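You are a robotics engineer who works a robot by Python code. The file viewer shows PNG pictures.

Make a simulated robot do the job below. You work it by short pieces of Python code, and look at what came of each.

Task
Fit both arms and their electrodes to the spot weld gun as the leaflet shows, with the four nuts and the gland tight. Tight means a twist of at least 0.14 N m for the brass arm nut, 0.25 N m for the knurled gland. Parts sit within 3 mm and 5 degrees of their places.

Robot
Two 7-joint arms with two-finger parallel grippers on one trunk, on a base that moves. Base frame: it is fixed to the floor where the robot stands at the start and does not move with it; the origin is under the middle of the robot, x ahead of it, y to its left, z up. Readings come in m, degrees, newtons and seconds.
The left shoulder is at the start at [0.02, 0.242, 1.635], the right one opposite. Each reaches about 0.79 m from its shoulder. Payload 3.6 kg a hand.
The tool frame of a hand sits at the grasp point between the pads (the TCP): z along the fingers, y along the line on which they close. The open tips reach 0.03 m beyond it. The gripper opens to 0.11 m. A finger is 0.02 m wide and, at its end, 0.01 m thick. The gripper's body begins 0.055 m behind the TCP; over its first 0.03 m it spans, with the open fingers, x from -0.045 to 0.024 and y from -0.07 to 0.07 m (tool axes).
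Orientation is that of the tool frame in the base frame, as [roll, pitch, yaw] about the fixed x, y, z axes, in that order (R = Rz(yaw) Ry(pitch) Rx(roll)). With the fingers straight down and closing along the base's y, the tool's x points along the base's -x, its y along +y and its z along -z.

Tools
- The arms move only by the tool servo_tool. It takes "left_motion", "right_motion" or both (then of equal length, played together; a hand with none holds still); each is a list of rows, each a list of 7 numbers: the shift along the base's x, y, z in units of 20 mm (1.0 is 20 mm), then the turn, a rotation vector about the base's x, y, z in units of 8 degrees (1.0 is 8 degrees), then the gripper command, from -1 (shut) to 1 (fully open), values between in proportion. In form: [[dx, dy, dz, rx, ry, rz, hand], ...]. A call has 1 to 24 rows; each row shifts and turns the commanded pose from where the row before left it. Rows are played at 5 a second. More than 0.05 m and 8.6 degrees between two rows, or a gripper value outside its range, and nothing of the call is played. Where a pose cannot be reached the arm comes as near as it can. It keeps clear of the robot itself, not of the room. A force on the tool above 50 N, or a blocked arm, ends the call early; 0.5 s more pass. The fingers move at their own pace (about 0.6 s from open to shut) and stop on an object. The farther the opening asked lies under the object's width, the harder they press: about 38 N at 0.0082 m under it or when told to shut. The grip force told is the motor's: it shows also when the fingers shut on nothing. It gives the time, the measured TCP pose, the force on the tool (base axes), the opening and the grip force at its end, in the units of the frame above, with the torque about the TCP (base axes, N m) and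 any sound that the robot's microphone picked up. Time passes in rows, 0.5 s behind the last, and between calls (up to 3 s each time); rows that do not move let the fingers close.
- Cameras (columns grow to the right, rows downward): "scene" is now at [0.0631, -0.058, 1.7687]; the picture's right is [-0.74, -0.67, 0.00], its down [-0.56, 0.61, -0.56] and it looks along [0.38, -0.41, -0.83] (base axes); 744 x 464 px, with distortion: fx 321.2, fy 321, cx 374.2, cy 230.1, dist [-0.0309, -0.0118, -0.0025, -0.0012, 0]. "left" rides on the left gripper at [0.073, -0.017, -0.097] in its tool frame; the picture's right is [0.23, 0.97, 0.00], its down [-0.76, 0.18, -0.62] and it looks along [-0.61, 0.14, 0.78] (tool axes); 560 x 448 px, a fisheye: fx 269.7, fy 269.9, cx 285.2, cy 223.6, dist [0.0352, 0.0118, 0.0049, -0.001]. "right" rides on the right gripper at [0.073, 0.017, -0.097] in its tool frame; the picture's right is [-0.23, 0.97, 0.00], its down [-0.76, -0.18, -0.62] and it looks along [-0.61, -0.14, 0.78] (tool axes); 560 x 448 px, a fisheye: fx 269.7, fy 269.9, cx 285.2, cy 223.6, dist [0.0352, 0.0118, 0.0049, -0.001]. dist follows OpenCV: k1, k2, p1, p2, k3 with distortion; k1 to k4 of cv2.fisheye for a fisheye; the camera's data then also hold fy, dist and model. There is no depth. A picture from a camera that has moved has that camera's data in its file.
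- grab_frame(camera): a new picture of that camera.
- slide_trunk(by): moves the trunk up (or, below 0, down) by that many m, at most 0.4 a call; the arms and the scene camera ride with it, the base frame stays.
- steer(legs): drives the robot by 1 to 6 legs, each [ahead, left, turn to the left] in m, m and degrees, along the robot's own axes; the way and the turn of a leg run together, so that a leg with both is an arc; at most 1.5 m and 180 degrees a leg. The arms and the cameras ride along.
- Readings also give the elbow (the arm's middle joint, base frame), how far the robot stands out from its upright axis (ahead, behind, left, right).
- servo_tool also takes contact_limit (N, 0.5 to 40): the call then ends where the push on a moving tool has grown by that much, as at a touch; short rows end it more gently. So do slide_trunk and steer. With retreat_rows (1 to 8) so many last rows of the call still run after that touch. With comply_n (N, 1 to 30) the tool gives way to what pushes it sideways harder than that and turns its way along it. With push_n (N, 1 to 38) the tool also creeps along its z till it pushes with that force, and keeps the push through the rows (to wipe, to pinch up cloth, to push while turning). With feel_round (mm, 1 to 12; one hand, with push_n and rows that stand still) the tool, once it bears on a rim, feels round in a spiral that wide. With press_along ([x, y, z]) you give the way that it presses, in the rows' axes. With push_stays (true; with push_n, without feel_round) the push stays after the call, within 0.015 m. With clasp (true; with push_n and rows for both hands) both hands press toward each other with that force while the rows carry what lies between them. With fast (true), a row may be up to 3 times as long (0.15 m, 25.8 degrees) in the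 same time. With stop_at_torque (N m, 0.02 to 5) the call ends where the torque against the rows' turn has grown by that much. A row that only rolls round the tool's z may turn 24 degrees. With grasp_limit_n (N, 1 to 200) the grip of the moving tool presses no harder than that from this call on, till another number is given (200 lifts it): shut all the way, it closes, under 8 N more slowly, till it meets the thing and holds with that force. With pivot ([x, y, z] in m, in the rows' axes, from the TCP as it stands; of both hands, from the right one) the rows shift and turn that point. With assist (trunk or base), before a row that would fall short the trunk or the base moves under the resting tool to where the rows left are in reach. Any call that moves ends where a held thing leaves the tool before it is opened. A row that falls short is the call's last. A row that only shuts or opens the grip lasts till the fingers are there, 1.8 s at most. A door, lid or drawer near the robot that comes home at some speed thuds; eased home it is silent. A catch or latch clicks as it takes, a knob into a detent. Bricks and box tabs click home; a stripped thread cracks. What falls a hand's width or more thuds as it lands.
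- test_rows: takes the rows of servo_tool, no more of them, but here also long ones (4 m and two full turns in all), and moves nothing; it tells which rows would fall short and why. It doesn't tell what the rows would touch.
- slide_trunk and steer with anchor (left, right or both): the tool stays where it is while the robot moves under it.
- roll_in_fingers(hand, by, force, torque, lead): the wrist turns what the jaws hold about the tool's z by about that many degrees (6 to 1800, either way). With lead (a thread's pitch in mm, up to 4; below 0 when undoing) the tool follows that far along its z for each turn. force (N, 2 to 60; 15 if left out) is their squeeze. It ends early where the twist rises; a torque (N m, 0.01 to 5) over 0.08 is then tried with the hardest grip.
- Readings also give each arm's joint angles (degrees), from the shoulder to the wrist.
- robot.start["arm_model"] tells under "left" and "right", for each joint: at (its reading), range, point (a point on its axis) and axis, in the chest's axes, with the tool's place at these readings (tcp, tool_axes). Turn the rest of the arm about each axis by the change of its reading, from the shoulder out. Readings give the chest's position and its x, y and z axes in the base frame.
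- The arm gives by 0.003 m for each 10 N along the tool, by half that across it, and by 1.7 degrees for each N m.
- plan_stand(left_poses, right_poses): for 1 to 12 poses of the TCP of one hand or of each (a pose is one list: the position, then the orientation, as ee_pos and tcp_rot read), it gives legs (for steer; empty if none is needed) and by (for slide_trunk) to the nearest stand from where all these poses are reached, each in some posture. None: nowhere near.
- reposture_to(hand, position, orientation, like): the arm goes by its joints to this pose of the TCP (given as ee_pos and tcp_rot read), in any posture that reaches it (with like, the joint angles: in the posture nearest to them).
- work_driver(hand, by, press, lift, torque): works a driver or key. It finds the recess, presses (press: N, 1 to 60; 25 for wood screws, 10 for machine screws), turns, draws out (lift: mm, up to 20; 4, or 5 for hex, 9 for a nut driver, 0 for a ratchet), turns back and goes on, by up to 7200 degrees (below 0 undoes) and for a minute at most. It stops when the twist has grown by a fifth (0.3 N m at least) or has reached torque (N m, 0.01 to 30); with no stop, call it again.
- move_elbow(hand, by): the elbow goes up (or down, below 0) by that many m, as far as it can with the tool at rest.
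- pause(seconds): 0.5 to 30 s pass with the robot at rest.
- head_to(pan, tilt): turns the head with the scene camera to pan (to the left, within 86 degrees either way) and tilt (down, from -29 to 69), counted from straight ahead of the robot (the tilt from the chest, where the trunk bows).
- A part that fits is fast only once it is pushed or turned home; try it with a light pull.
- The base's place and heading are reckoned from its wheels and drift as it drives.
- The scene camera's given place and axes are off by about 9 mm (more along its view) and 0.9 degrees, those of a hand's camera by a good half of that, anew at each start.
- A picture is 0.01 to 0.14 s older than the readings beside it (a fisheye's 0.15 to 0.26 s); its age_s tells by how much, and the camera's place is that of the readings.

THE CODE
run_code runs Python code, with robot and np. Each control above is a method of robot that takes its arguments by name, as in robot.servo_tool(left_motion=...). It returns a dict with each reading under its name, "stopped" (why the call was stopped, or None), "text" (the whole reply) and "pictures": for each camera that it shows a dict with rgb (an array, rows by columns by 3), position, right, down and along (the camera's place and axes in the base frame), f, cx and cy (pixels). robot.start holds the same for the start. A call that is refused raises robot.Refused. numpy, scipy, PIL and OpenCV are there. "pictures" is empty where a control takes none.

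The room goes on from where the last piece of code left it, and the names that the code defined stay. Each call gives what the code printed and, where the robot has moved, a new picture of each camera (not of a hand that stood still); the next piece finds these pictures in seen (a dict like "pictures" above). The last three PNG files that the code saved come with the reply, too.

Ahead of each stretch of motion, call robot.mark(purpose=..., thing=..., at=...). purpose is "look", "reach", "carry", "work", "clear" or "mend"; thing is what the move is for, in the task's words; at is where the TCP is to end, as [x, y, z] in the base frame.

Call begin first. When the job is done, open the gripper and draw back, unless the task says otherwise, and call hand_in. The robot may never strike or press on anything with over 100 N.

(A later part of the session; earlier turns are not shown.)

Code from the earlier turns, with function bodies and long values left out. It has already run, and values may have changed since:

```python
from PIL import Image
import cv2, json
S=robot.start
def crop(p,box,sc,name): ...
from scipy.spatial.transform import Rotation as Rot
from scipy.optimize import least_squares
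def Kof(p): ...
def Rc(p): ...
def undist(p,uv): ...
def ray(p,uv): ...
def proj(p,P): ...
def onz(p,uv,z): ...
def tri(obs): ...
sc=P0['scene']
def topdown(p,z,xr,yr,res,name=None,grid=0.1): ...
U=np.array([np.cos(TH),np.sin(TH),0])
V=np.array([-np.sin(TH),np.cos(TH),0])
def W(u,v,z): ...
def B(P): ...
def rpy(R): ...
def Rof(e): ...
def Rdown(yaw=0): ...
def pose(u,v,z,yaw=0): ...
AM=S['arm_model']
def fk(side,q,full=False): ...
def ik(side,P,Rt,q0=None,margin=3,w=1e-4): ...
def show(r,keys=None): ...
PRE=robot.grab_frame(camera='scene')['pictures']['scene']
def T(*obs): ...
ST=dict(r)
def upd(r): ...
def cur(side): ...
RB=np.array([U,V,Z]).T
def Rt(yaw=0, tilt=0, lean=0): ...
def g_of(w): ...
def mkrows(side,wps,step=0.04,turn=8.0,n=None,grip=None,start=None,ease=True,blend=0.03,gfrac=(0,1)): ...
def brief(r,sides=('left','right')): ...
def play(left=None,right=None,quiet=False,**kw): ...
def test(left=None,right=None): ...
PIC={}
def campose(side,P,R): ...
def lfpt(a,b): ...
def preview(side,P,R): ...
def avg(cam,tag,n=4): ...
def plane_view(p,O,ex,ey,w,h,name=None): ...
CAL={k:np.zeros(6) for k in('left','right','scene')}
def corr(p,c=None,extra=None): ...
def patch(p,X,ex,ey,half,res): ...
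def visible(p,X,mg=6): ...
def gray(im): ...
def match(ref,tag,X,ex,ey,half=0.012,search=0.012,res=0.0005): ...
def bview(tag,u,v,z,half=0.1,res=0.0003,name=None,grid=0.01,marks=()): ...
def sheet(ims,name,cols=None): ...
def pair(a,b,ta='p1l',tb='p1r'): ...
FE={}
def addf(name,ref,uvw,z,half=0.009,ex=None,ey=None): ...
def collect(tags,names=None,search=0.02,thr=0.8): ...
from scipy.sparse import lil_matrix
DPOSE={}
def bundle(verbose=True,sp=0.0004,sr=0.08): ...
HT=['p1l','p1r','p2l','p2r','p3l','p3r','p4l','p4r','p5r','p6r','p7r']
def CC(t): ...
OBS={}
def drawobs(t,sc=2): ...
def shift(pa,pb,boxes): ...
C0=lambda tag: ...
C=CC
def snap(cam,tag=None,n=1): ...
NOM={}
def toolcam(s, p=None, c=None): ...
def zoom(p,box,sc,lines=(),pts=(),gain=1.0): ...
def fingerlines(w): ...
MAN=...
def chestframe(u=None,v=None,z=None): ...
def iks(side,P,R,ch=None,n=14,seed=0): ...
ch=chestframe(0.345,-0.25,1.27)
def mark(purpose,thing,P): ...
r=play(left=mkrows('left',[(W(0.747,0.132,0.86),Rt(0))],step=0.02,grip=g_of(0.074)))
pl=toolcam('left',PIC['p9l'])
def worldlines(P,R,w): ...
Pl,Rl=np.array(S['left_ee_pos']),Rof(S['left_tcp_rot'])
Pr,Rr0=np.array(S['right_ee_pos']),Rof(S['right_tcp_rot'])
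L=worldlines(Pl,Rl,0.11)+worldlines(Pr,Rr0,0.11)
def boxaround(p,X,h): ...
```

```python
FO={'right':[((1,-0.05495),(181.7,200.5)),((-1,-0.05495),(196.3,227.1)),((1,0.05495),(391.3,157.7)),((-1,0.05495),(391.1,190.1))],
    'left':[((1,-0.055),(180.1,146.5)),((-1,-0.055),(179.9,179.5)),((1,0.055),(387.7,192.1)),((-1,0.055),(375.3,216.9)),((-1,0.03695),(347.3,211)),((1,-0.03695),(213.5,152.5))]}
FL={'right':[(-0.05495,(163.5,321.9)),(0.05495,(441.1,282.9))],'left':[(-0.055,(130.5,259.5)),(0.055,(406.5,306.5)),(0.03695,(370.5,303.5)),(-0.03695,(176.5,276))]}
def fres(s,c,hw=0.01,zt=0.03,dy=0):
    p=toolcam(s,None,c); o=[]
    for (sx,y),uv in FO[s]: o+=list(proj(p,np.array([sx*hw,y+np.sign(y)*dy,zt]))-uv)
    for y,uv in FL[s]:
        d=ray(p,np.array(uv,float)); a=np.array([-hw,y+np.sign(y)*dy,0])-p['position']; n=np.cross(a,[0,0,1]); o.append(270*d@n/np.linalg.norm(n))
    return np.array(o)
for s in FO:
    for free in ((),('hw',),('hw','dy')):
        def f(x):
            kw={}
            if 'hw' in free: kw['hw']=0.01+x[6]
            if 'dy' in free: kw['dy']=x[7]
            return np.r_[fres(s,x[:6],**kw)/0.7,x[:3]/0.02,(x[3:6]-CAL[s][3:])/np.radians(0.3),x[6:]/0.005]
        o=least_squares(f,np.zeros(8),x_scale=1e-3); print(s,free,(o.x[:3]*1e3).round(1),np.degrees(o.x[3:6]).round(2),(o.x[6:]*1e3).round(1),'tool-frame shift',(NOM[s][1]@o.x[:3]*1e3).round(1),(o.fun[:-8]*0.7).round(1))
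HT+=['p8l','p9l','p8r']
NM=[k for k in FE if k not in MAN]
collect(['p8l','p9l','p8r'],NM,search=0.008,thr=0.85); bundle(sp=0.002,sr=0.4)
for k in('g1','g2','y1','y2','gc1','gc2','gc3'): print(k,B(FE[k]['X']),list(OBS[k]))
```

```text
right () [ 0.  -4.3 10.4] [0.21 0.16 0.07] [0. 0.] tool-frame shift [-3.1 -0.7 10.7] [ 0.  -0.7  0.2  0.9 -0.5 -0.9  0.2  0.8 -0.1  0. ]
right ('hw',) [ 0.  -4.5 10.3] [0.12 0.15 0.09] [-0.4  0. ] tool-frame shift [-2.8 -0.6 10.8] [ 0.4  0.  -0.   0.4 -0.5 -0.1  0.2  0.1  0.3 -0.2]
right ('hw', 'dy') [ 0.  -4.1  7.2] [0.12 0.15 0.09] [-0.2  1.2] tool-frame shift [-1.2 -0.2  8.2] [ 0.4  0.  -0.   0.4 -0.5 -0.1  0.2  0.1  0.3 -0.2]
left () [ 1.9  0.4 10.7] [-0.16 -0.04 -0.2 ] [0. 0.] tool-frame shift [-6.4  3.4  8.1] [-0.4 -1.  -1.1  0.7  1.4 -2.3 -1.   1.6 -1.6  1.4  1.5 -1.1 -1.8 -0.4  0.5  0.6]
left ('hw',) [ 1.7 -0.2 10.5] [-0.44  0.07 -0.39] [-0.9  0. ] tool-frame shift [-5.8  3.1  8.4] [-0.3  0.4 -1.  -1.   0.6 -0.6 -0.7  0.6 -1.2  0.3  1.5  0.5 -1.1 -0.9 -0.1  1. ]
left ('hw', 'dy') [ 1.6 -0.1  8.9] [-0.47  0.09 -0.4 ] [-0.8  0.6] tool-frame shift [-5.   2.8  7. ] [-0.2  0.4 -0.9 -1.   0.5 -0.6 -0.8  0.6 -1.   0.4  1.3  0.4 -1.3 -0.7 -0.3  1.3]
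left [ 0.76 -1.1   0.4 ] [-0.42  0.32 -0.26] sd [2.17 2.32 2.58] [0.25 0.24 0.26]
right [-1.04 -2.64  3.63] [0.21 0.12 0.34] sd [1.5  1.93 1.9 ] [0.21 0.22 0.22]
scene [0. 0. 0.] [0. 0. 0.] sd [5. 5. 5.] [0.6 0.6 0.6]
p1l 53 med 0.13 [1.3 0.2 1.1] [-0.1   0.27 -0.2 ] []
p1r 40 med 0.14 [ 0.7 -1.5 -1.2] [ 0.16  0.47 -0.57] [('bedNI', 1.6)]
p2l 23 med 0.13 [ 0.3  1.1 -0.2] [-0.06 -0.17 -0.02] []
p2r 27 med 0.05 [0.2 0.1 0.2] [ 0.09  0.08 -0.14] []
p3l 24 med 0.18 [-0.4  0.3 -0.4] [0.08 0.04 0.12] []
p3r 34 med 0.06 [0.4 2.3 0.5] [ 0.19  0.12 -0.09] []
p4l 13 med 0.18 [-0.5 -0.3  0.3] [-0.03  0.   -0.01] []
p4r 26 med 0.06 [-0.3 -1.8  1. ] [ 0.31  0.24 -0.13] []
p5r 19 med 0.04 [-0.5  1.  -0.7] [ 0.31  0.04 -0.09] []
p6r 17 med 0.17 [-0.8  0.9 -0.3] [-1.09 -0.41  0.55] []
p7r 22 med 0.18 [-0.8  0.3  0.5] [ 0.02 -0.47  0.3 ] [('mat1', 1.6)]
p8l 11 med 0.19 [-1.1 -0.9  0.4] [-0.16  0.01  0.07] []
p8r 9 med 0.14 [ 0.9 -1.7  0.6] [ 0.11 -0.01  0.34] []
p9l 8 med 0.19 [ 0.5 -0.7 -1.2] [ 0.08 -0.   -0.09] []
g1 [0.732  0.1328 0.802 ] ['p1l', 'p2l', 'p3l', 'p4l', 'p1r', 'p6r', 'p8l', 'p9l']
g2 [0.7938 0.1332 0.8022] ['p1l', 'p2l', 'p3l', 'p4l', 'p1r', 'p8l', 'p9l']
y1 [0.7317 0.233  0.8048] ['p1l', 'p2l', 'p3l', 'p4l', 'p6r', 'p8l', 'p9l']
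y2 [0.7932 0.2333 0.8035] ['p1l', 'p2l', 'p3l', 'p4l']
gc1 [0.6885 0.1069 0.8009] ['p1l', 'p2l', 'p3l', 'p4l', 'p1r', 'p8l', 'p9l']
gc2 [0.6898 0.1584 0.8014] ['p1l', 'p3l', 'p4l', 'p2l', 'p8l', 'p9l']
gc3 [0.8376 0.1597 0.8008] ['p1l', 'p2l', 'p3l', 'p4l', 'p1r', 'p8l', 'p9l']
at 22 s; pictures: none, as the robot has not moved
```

```python
from scipy.optimize._numdiff import approx_derivative,group_columns
ZT=[0.03]
def bundle(verbose=True,sp=0.002,sr=0.4,only=None):
    names=[k for k in OBS if len(OBS[k])>=2]; tags=sorted({t for k in names for t in OBS[k]})
    cams=['left','right','scene']; ti={t:i for i,t in enumerate(tags)}
    by={t:[(i,OBS[k][t]) for i,k in enumerate(names) if t in OBS[k]] for t in tags}
    idx={t:np.array([a for a,b in by[t]]) for t in tags}; uvs={t:np.array([b for a,b in by[t]]) for t in tags}
    n0=19+6*len(tags)
    x0=np.r_[np.concatenate([CAL[c] for c in cams]),ZT[0],np.concatenate([DPOSE.get(t,np.zeros(6)) for t in tags]),np.concatenate([FE[k]['X'] for k in names])]
    def resid(x):
        X=x[n0:].reshape(-1,3); o=[]
        for t in tags:
            c=x[6*cams.index(PIC[t]['cam']):][:6]+x[19+6*ti[t]:][:6]
            o.append(((proj(corr(PIC[t],c),X[idx[t]])-uvs[t])/0.4).ravel())
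        return o
    def fing(x): return np.r_[fres('left',x[:6],0.0095,x[18])/1.0,fres('right',x[6:12],0.0095,x[18])/0.6]
    nf=len(fing(x0))
    sig=np.concatenate([np.r_[[sp*LOOSE.get(t,1)]*3,[np.radians(sr)*min(LOOSE.get(t,1),3)]*3] for t in tags])
    def f(x):
        pri=[x[:18]/np.tile(np.r_[0.006,0.006,0.01,[np.radians(0.6)]*3],3),[(x[18]-0.03)/0.005],x[19:n0]/sig]
        o=np.concatenate(resid(x)); o=np.sign(o)*np.sqrt(2*np.log1p(o*o/2)*1.0+1e-18)
        return np.concatenate([o]+pri+[fing(x)])
    M=sum(2*len(idx[t]) for t in tags); Sp=lil_matrix((M+n0+nf,len(x0)),dtype=int); r0=0
    for t in tags:
        n=2*len(idx[t]); ci=6*cams.index(PIC[t]['cam']); Sp[r0:r0+n,ci:ci+6]=1; Sp[r0:r0+n,19+6*ti[t]:25+6*ti[t]]=1
        for j,i in enumerate(idx[t]): Sp[r0+2*j:r0+2*j+2,n0+3*i:n0+3*i+3]=1
        r0+=n
    for i in range(n0): Sp[M+i,i]=1
    Sp[M+n0:,:19]=1
    Sp=Sp.tocsr(); gcol=group_columns(Sp); x=x0.copy(); lam=1e-3
    for it in range(30):
        f0=f(x); J=approx_derivative(f,x,method='2-point',abs_step=1e-7,f0=f0,sparsity=(Sp,gcol)).toarray(); H=J.T@J
        while True:
            dx=-np.linalg.solve(H+lam*np.diag(np.diag(H))*1e-3+1e-3*np.eye(len(x)),J.T@f0)
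            if (f(x+dx)**2).sum()<(f0**2).sum() or lam>1e7: break
            lam*=5
        lam/=3; x=x+dx
        if np.abs(dx).max()<2e-5: break
    sd=np.sqrt(np.diag(np.linalg.inv(H+1e-3*np.eye(len(x)))))
    ZT[0]=x[18]
    for i,c in enumerate(cams):
        CAL[c]=x[6*i:6*i+6].copy()
        if verbose: print(c,(CAL[c][:3]*1e3).round(2),np.degrees(CAL[c][3:]).round(2),'sd',(sd[6*i:6*i+3]*1e3).round(2),np.degrees(sd[6*i+3:6*i+6]).round(2))
    if verbose: print('ZT',ZT,sd[18])
    for i,k in enumerate(names): FE[k]['X']=x[n0+3*i:][:3].copy(); FE[k]['sd']=sd[n0+3*i:][:3]
    for t,o in zip(tags,resid(x)):
        DPOSE[t]=x[19+6*ti[t]:][:6].copy(); e=np.linalg.norm(o.reshape(-1,2),axis=1)*0.4
        if verbose and (only is None or t in only): print(t,len(e),'med %.2f'%np.median(e),(DPOSE[t][:3]*1e3).round(1),np.degrees(DPOSE[t][3:]).round(2),[(names[i],round(float(v),1)) for i,v in zip(idx[t],e) if v>1.5])
LOOSE={}
bundle()
for k in('g1','g2','y1','y2','gc1','gc2','gc3','sOb','sIb','sOt','sIt','mat1','cuA','cuB','padFR'): print(k,B(FE[k]['X']))
def toolpose(t):
    # true tool pose in the map frame from the picture's fitted camera pose
    p=C(t); q=toolcam(p['cam']); R=Rc(p)@Rc(q).T; return p['position']-R@q['position'],R
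def yawof(R): Rb=RB.T@R; return np.degrees(np.arctan2(Rb[0,1]*-1,Rb[1,1]))
for t in HT: P,R=toolpose(t); print(t,((B(P)-B(PIC[t]['tcp']))*1e3).round(1),B(np.degrees(Rot.from_matrix(R@PIC[t]['Rt'].T).as_rotvec())).round(2))
```

```text
left [2.01 2.27 7.09] [-0.5  -0.08 -0.22] sd [0.46 1.29 1.57] [0.22 0.19 0.14]
right [ 0.51 -2.11  7.05] [ 0.04 -0.04  0.21] sd [0.43 1.23 1.48] [0.17 0.16 0.11]
scene [0. 0. 0.] [0. 0. 0.] sd [ 6.  6. 10.] [0.6 0.6 0.6]
ZT [np.float64(0.025829649872864312)] 0.0019203386562208196
p1l 53 med 0.10 [ 2.5 -1.3 -1. ] [-0.09  0.37 -0.11] []
p1r 40 med 0.12 [ 2.5 -2.  -1.9] [ 0.15  0.42 -0.26] [('uRb', 1.5)]
p2l 23 med 0.13 [ 0.8  0.5 -0.7] [-0.02 -0.11  0.08] []
p2r 27 med 0.05 [ 0.3 -0.6  0.5] [ 0.21  0.02 -0.07] []
p3l 24 med 0.19 [-0.3 -0.3 -1.1] [0.08 0.08 0.21] []
p3r 34 med 0.06 [0.5 1.2 0.7] [ 0.25  0.07 -0.01] []
p4l 13 med 0.20 [-0.6 -0.6 -0.3] [-0.01  0.01  0.06] []
p4r 26 med 0.07 [-0.6 -2.9  1.2] [ 0.32  0.22 -0.06] []
p5r 19 med 0.05 [-1.2 -0.  -0.8] [ 0.35 -0.06 -0.09] []
p6r 17 med 0.15 [-1.7  1.7 -0.5] [-1.06 -0.6   0.77] []
p7r 22 med 0.20 [-3.8  0.8  0.4] [ 0.21 -0.67  0.48] [('mat1', 1.5)]
p8l 11 med 0.18 [-1.4 -1.2 -0.3] [-0.16 -0.    0.12] []
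p8r 9 med 0.14 [-2.2 -1.1  0.4] [ 0.34 -0.24  0.51] []
p9l 8 med 0.18 [ 0.  -0.8 -2. ] [ 0.1  -0.03 -0.04] []
g1 [0.7382 0.1339 0.7998]
g2 [0.7997 0.1339 0.8002]
y1 [0.7384 0.2338 0.8023]
y2 [0.7998 0.2339 0.801 ]
gc1 [0.6946 0.1082 0.7985]
gc2 [0.6961 0.1596 0.7991]
gc3 [0.8436 0.1601 0.7988]
sOb [ 0.837  -0.2619  0.8166]
sIb [ 0.8369 -0.2014  0.8188]
sOt [ 0.8376 -0.2608  0.8694]
sIt [ 0.8392 -0.2005  0.8686]
mat1 [ 0.7751 -0.4053  0.7837]
cuA [ 0.6674 -0.148   0.81  ]
cuB [ 0.6671 -0.0878  0.81  ]
padFR [ 0.8631 -0.1648  1.0005]
p1l [-1.3  2.1 -0.3] [ 0.15 -0.01  0.19]
p1r [-2.5  3.4 -1.1] [0.23 0.22 0.51]
p2l [0.6 0.4 0.3] [ 0.02 -0.04 -0.08]
p2r [ 0.3  0.6 -1.1] [-0.07  0.12  0.18]
p3l [-1.6 -0.1  1.8] [ 0.2   0.12 -0.04]
p3r [1.  0.7 0.4] [0.02 0.24 0.18]
p4l [-1.4  0.  -0.3] [ 0.06 -0.02 -0.04]
p4r [-0.4 -0.1 -2.3] [0.02 0.22 0.3 ]
p5r [-1.2 -2.  -1.2] [-0.12  0.38 -0.02]
p6r [ 4.3 -0.8  2.5] [ 0.45 -0.85 -1.  ]
p7r [ 3.7 -0.7 -0. ] [-0.16 -0.24 -0.99]
p8l [-0.3 -1.6  1.5] [ 0.03 -0.06 -0.03]
p9l [-1.6 -1.   0.5] [-0.11  0.11 -0.05]
p8r [ 0.1 -0.3 -2.5] [-0.21  0.25 -0.42]
at 22 s; pictures: none, as the robot has not moved
```

```python
OFF={'left':(np.zeros(3),np.eye(3)),'right':(np.zeros(3),np.eye(3))}
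def setoff(t):
    P,R=toolpose(t); p=PIC[t]; OFF[p['cam']]=(P-p['tcp'],R@p['Rt'].T)
    print('off',p['cam'],(B(OFF[p['cam']][0])*1e3).round(1),B(np.degrees(Rot.from_matrix(OFF[p['cam']][1]).as_rotvec())).round(2))
def M(side,P,R): return (P-OFF[side][0],OFF[side][1].T@R)   # map pose -> reading pose
def hold(side,g,n=1): return [[0,0,0,0,0,0,float(g)] for i in range(n)]
setoff('p9l')
a=mkrows('left',[M('left',W(0.754,0.1339,0.818),Rt(0.1))],step=0.015)
r=play(left=a)
snap('left','g0',2)
r=play(left=hold('left',-1),grasp_limit_n=20)
snap('left','g1',3)
pl=toolcam('left',PIC['g1'])
def fingerlines(w):
    L=[]; h=0.0095; zt=ZT[0]
    for s in(1,-1):
        y=s*w/2; L.append([(h,y,-0.04),(h,y,zt),(-h,y,zt),(-h,y,-0.04)])
    return L
Image.fromarray(zoom(pl,(150,30,430,330),4,fingerlines(ST['left_grip_width']),gain=1.3)).save('a.png')
```

```text
off left [-1.6 -1.   0.5] [-0.11  0.11 -0.05]
left uvz [0.7561 0.1337 0.8181] yaw 0.2 z_t [ 0.0035  0.0035 -1.    ] F [ 0.6 -0.2  0.1] T [0.04 0.03 0.01] w 0.0739 gf 0.1 
   q [44.4, 47.3, -65.4, 88.6, 83.5, -89.0, 64.3] elb [0.5221 0.2789 1.0943]
t 23.4 stopped: None chest [ 0.3491 -0.1725  1.2694] {"left joints allow a turn about the tool's z of": [230.0, -110.0]}
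left uvz [0.7567 0.1343 0.8169] yaw -0.1 z_t [ 0.0035 -0.0018 -1.    ] F [-0.8 -0.6  0.3] T [-0.   -0.02  0.  ] w 0.051 gf 18.0 
   q [44.4, 47.3, -65.2, 88.2, 83.9, -88.7, 63.4] elb [0.5244 0.2815 1.1002]
t 24.8 stopped: None chest [ 0.349  -0.1726  1.2695] {'left_mean force': [-0.06, -0.14, 0.14], 'right_mean force': [-0.14, 0.06, 0.1], "left joints allow a turn about the tool's z of": [230.0, -110.0]}
at 25 s; pictures: scene, left, a.png
```

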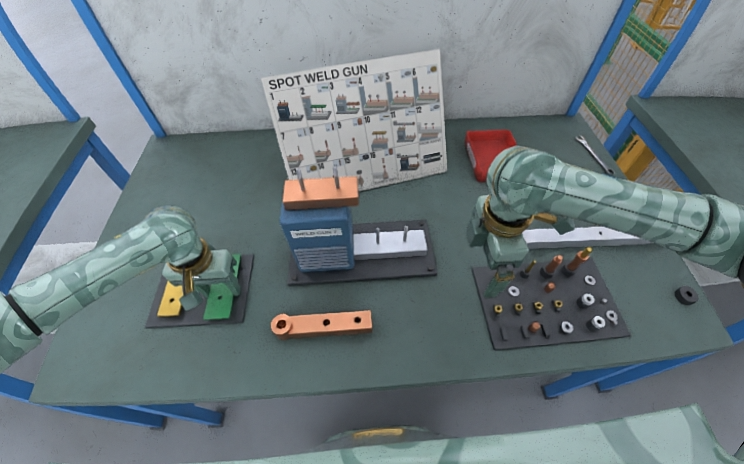

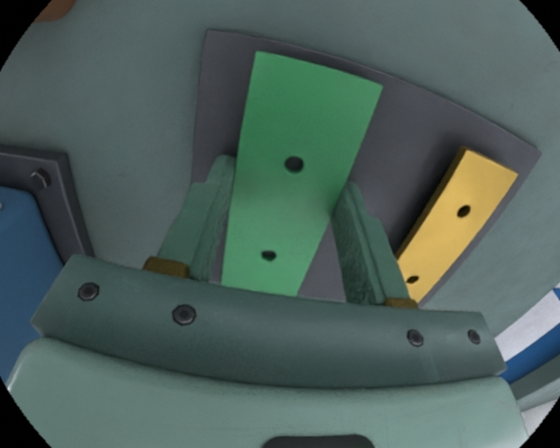

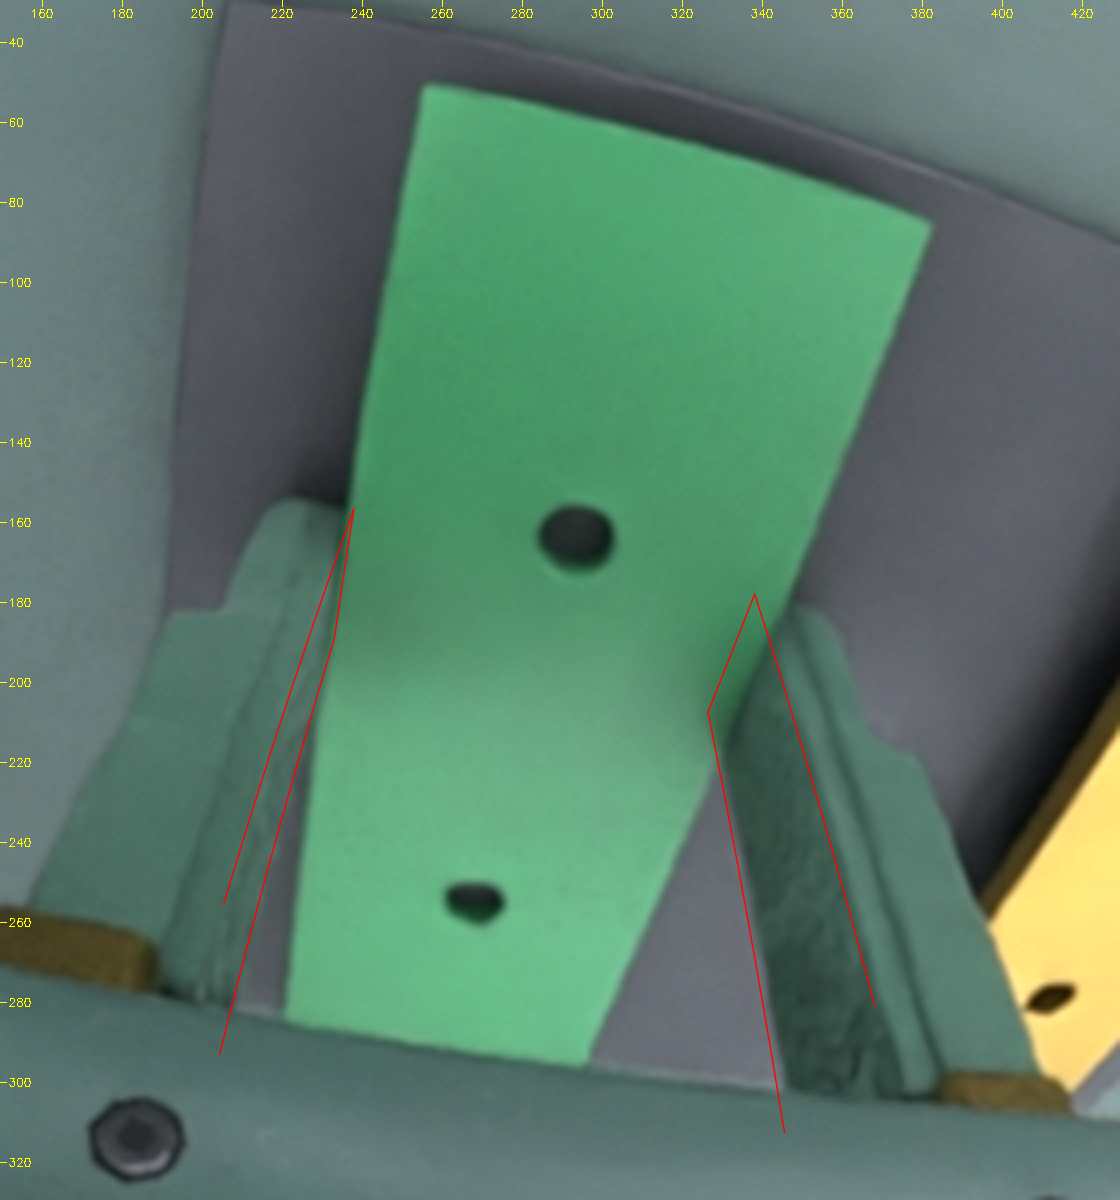

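```python
mark('carry','green insulating plate',W(0.837,-0.247,0.845))
a=mkrows('left',[(W(0.756,0.134,0.86),Rt(0)),(W(0.72,0.11,0.905),Rt(15)),(W(0.68,0.04,0.915),Rt(50))],step=0.03)
test(left=a); r=play(left=a); snap('left','g2',3)
r=upd(robot.steer(legs=[[0.0,-0.08,0.0]])); brief(r); print(ST['robot x, y, heading'])
snap('left','g3',3); snap('right','g3r',3); snap('scene','g3s')
a=mkrows('left',[(W(0.68,-0.16,0.915),Rt(80)),(W(0.72,-0.245,0.915),Rt(90)),(W(0.79,-0.25,0.915),Rt(90))],step=0.035); test(left=a)
```

```text
every row is in reach
left uvz [0.6789 0.0396 0.9161] yaw 50.1 z_t [ 0.0009  0.0038 -1.    ] F [ 0.1 -0.4 -0.7] T [-0.02  0.02  0.01] w 0.051 gf 18.3 
   q [52.7, 49.9, -72.6, 119.7, 94.1, -108.3, 150.4] elb [0.5367 0.2946 1.1256]
t 27.1 stopped: None chest [ 0.3493 -0.1725  1.2694] {"left joints allow a turn about the tool's z of": [320.0, -20.0]}
left uvz [ 0.6808 -0.0392  0.9163] yaw 50.1 z_t [ 0.0036  0.0016 -1.    ] F [-0.3  0.1 -0.4] T [-0.   -0.02  0.01] w 0.051 gf 18.4 
   q [52.6, 49.9, -72.6, 119.8, 93.9, -108.2, 150.3] elb [0.5355 0.2125 1.1262]
right uvz [ 0.7203 -0.4595  0.9263] yaw 90.1 z_t [-0.0017 -0.0052 -1.    ] F [-0.4  0.4  0.4] T [-0.01  0.02  0.04] w 0.1099 gf 0.1 
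   q [58.4, 47.2, -73.9, 112.4, 97.7, -107.7, 6.7] elb [ 0.5655 -0.7056  1.136 ]
t 28.3 stopped: None chest [ 0.351  -0.2514  1.2685] {}
[0.2161, -0.3468, -19.5]
left hand would fall short: row 3, 4 (row 3: joint 7 at its end (1 is at the shoulder); short by 0.02 m and 5.0 degrees; another posture of the arm reaches the last pose; with assist the robot looks for a place from which the rows are in reach)
at 28 s; pictures: scene, right, left
```

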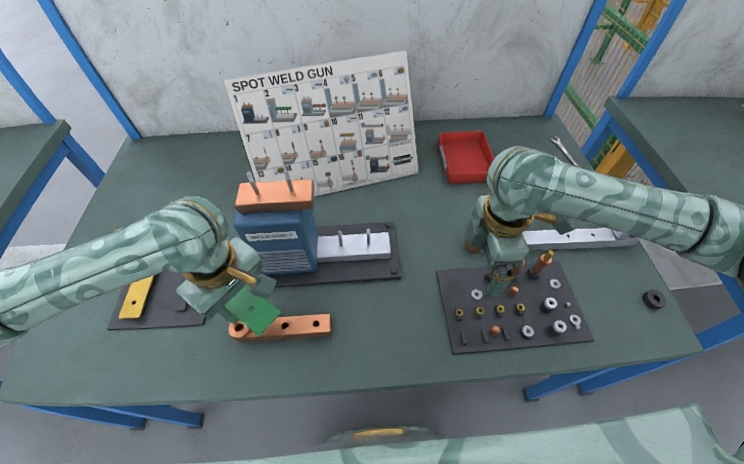

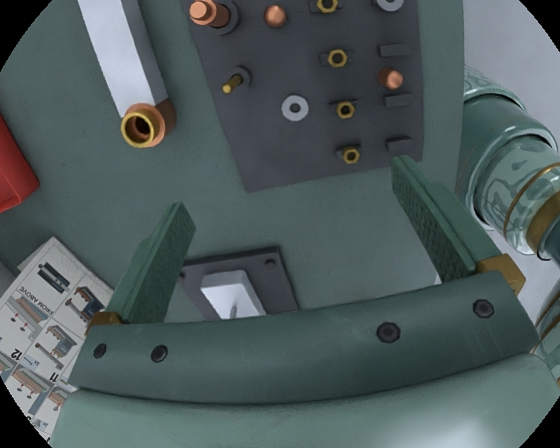

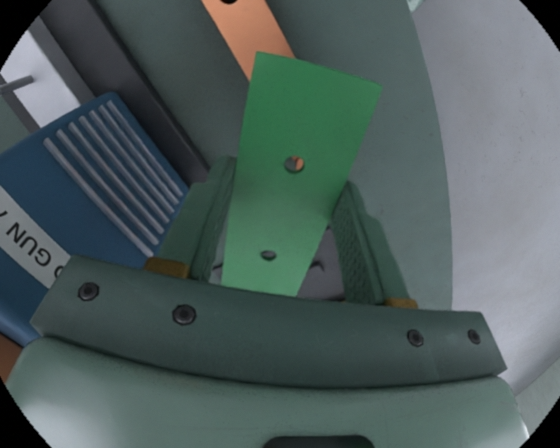

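```python
a=mkrows('left',[(W(0.68,-0.16,0.915),Rt(46)),(W(0.715,-0.26,0.915),Rt(52)),(W(0.79,-0.27,0.915),Rt(70)),(W(0.837,-0.255,0.915),Rt(90))],step=0.035); test(left=a); print(len(a))
t=robot.test_rows(left_motion=a)['text']
if 'every row is in reach' in t:
    r=play(left=a); snap('left','g4',4); snap('scene','g4s',2)
    Image.fromarray(zoom(PIC['g4'],(120,20,440,330),4,gain=1.2)).save('a.png')
```

```text
every row is in reach
13
left uvz [ 0.8362 -0.2571  0.9154] yaw 89.9 z_t [ 0.0018  0.0035 -1.    ] F [-0.4 -0.8 -1. ] T [-0.04 -0.   -0.03] w 0.051 gf 17.9 
   q [85.8, -0.5, -110.4, 58.6, 115.7, -80.6, 172.7] elb [ 0.6745 -0.0413  1.2114]
t 31.5 stopped: None chest [ 0.3499 -0.2537  1.2707] {"left joints allow a turn about the tool's z of": [350.0, 0.0]}
at 31 s; pictures: scene, left, a.png
```

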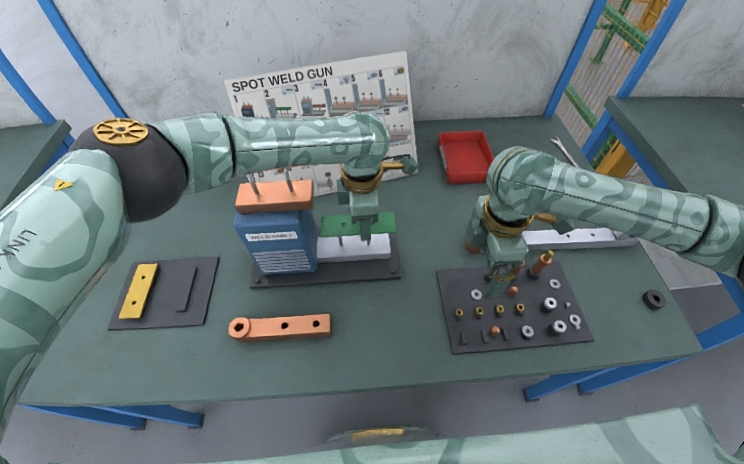

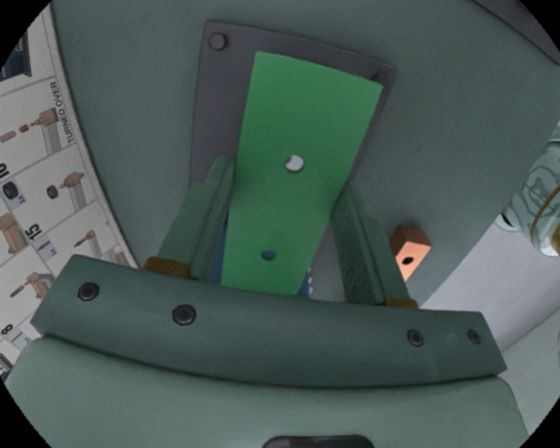

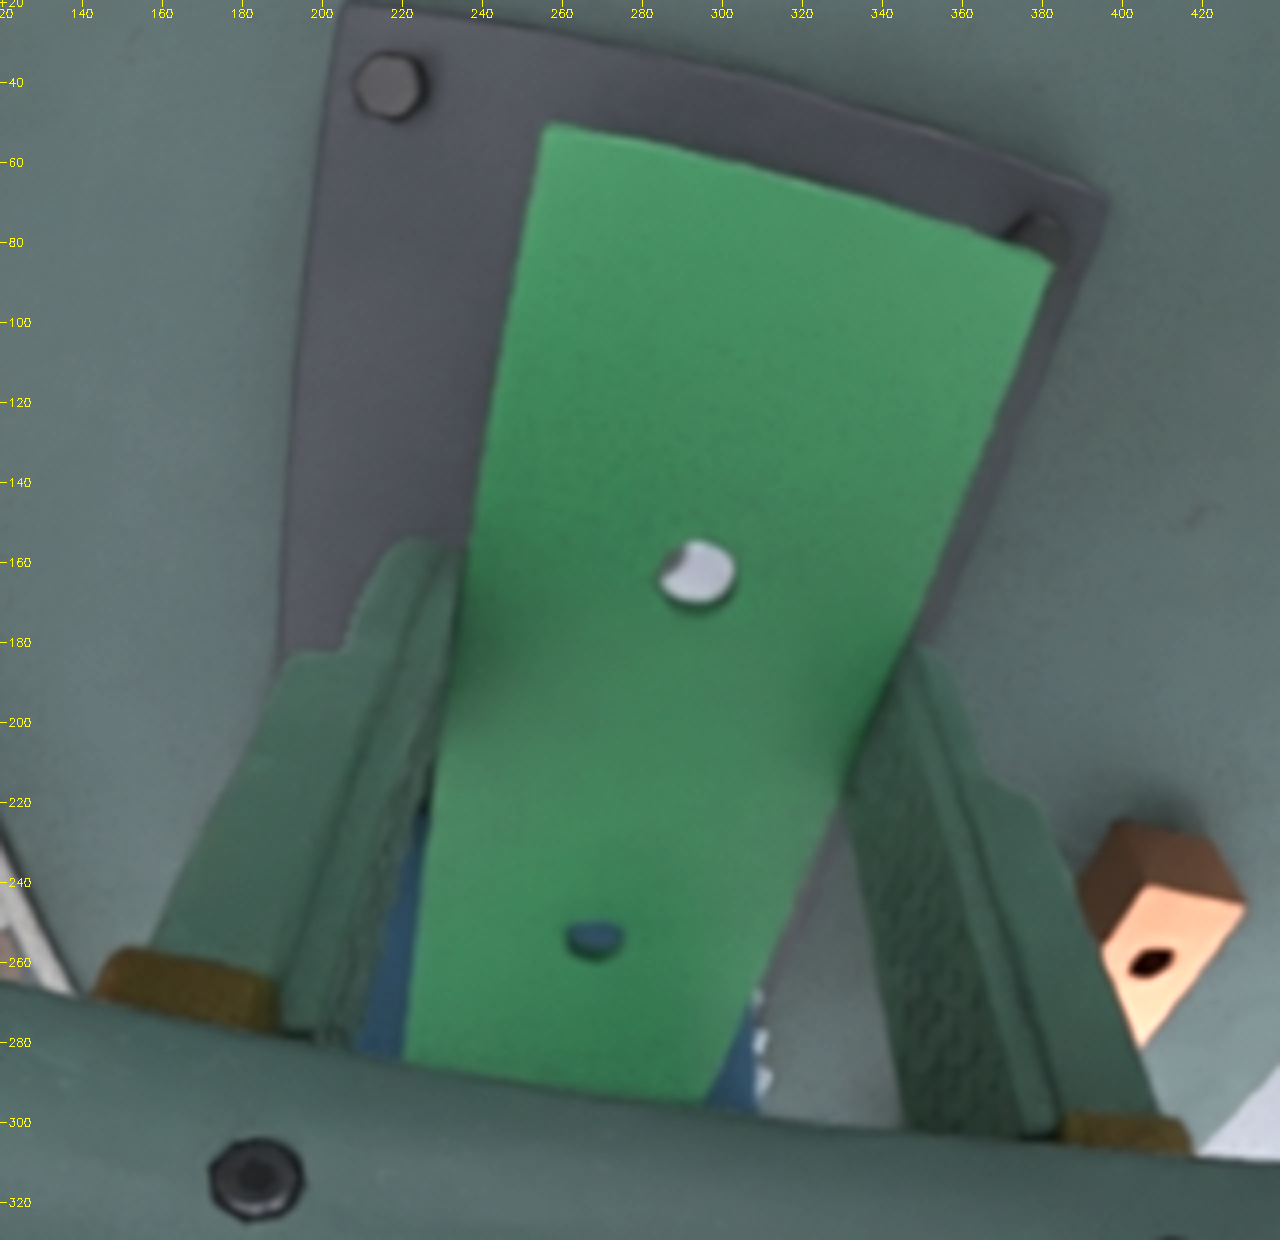

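```python
def addpx(name,ref,uv,z,half=0.009):
    uv=np.array(uv,float); FE[name]=dict(X=onz(C(ref),uv,z),ref=ref,uv=uv,ex=-V,ey=-U,half=half)
addpx('scF','g4',(217,41),0.798,0.008); addpx('scN','p6r',(334.7,46.7),0.798,0.008)
addpx('scF2','p6r',(271.5,143.3),0.798,0.008)
LFK=[k for k in FE if k[0]=='L']
for t in('g4','g3r','g3'): LOOSE[t]=2
collect(['g4'],LFK+['cuA','mat1'],search=0.012,thr=0.75)
collect(['g3r'],LFK+['mat1','mat2','w1','w2','n1','n2','n3','n4','hold'],search=0.012,thr=0.75)
collect(['p6r','p7r','p8r','p4r','p1r','p1l','g3r','g4'],['scF','scN'],search=0.008,thr=0.6); FE.pop('scF2')
print({k:list(OBS[k]) for k in('scF','scN')})
bundle(only=['g4','g3r','p6r','p7r','p8r'])
print([(k,B(FE[k]['X'])) for k in('scF','scN')])
sheet([drawobs('g4',1.6),drawobs('g3r',1.6),drawobs('p6r',1.6),drawobs('p8r',1.6)],'a.png',2)
```

```text
{'scF': ['g4', 'p6r', 'p4r', 'p1r', 'p1l'], 'scN': ['p6r', 'g3r']}
left [1.97 2.32 7.04] [-0.5  -0.07 -0.23] sd [0.45 1.27 1.55] [0.21 0.19 0.14]
right [ 0.52 -2.08  6.98] [ 0.03 -0.04  0.21] sd [0.42 1.21 1.46] [0.17 0.16 0.11]
scene [0. 0. 0.] [0. 0. 0.] sd [ 6.  6. 10.] [0.6 0.6 0.6]
ZT [np.float64(0.02575119541435858)] 0.0018979249636420158
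g3r 12 med 0.06 [-1.  -1.7 -0.1] [0.13 0.07 0.02] []
g4 4 med 0.08 [-3.  -0.9  1.3] [ 0.04  0.11 -0.14] []
p6r 19 med 0.18 [-1.5  1.7 -0.6] [-1.06 -0.61  0.77] []
p7r 22 med 0.25 [-3.4  0.9  0.4] [ 0.21 -0.69  0.5 ] []
p8r 9 med 0.11 [-2.  -1.1  0.2] [ 0.32 -0.22  0.52] []
[('scF', array([ 0.8994, -0.3114,  0.7982])), ('scN', array([ 0.7749, -0.3108,  0.7956]))]
at 31 s; pictures: a.png
```

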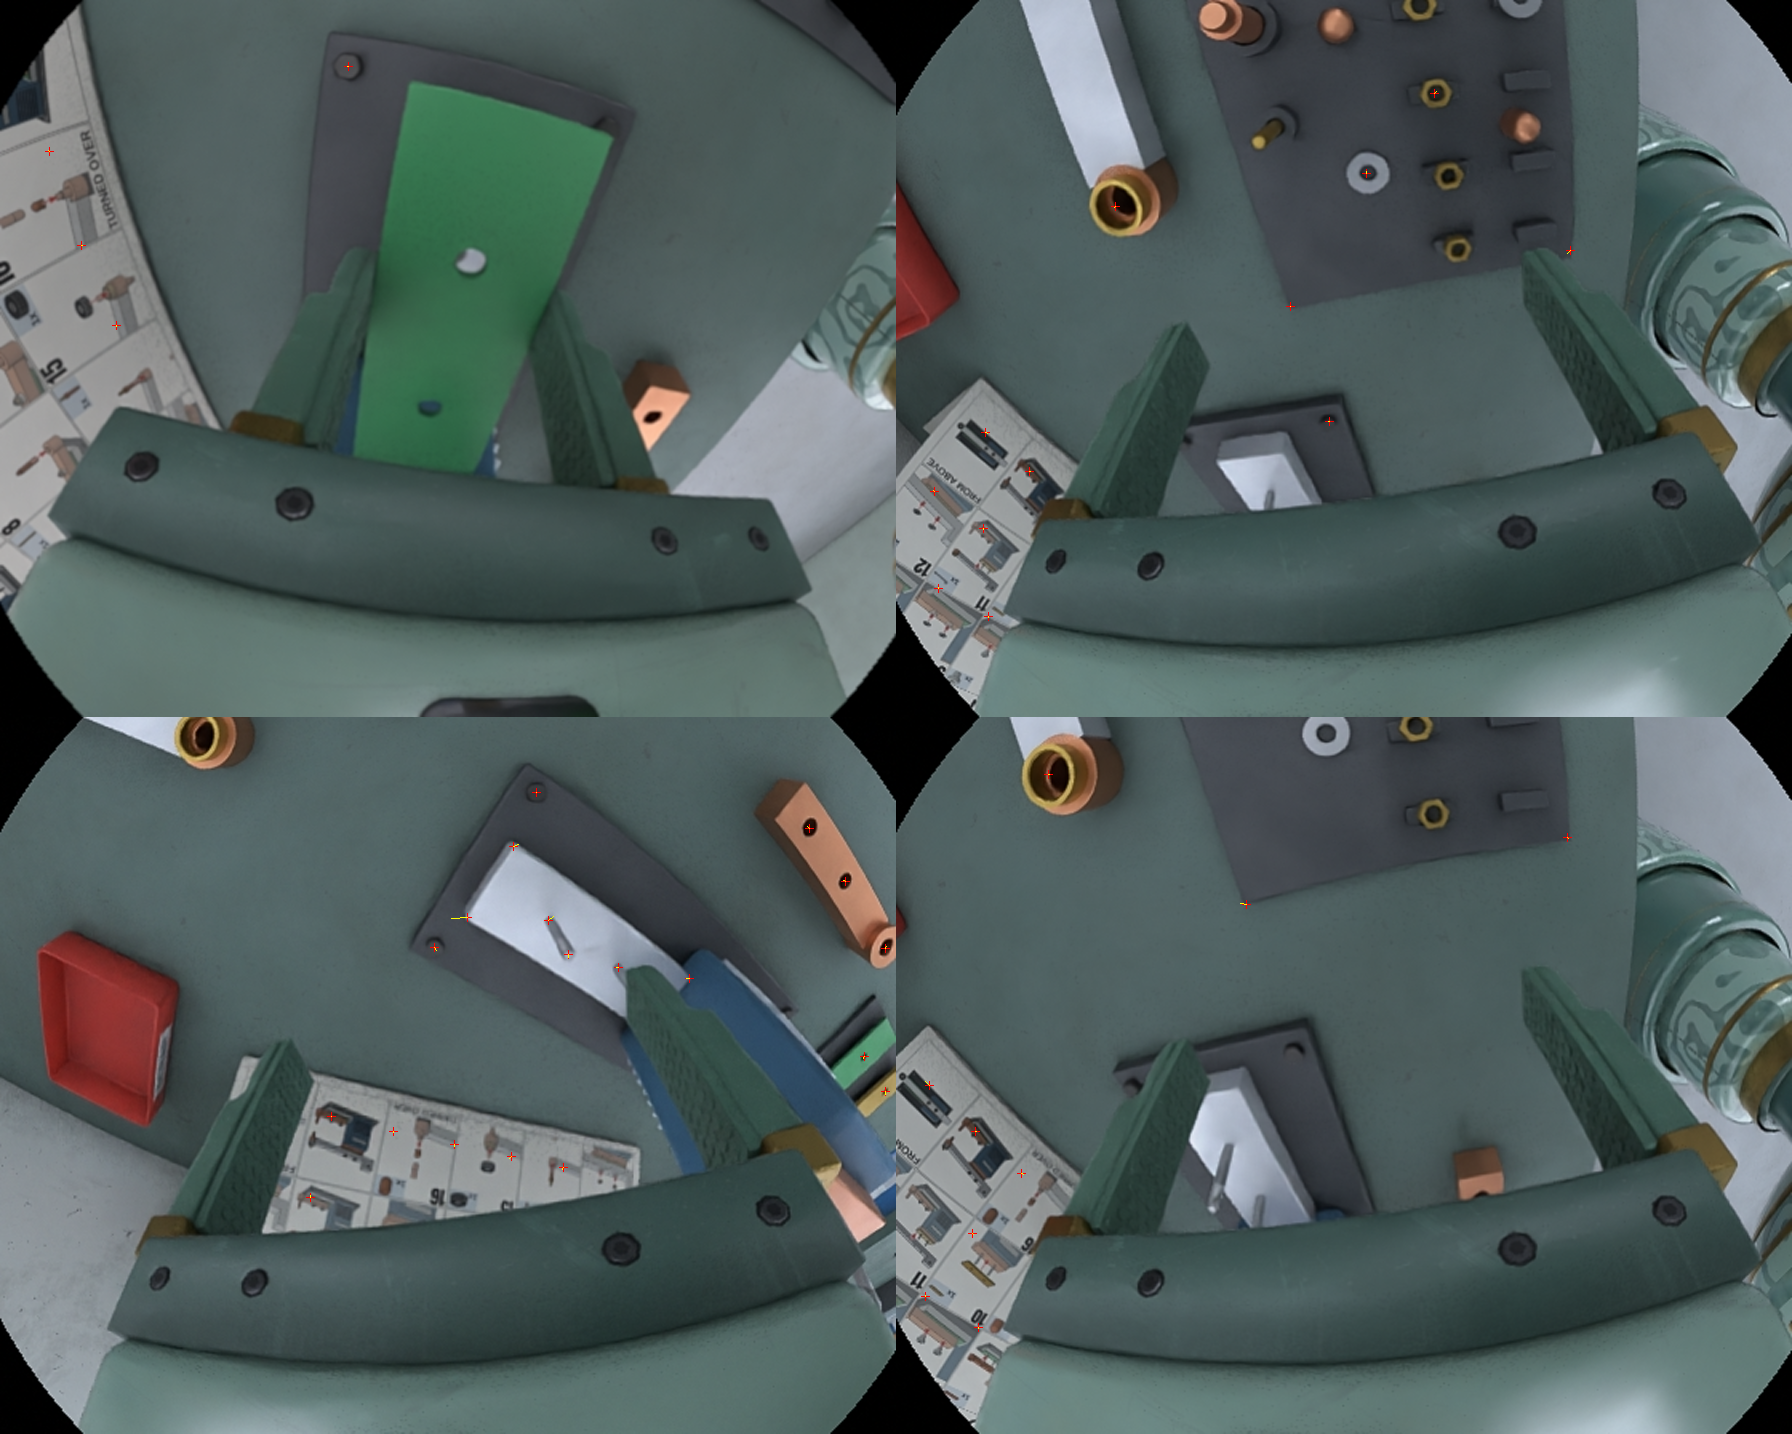

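```python
OBS['cuA']['g4']=np.array([407.3,260.0])
snap('left','g4',10); snap('right','g3r',10)
def hp(im,s1=1.5,s2=14,g=18):
    a=gray(im); a=cv2.GaussianBlur(a,(0,0),s1)/np.maximum(cv2.GaussianBlur(a,(0,0),s2),5)-1
    return np.repeat(np.clip(128+a*100*g,0,255).astype(np.uint8)[...,None],3,2)
sheet([hp(bview(t,0.80,-0.33,0.78,0.2,0.0005,None,0)) for t in('g4','g3r','p6r','p8r')],'a.png',2)
```

```text
at 31 s; pictures: a.png
```

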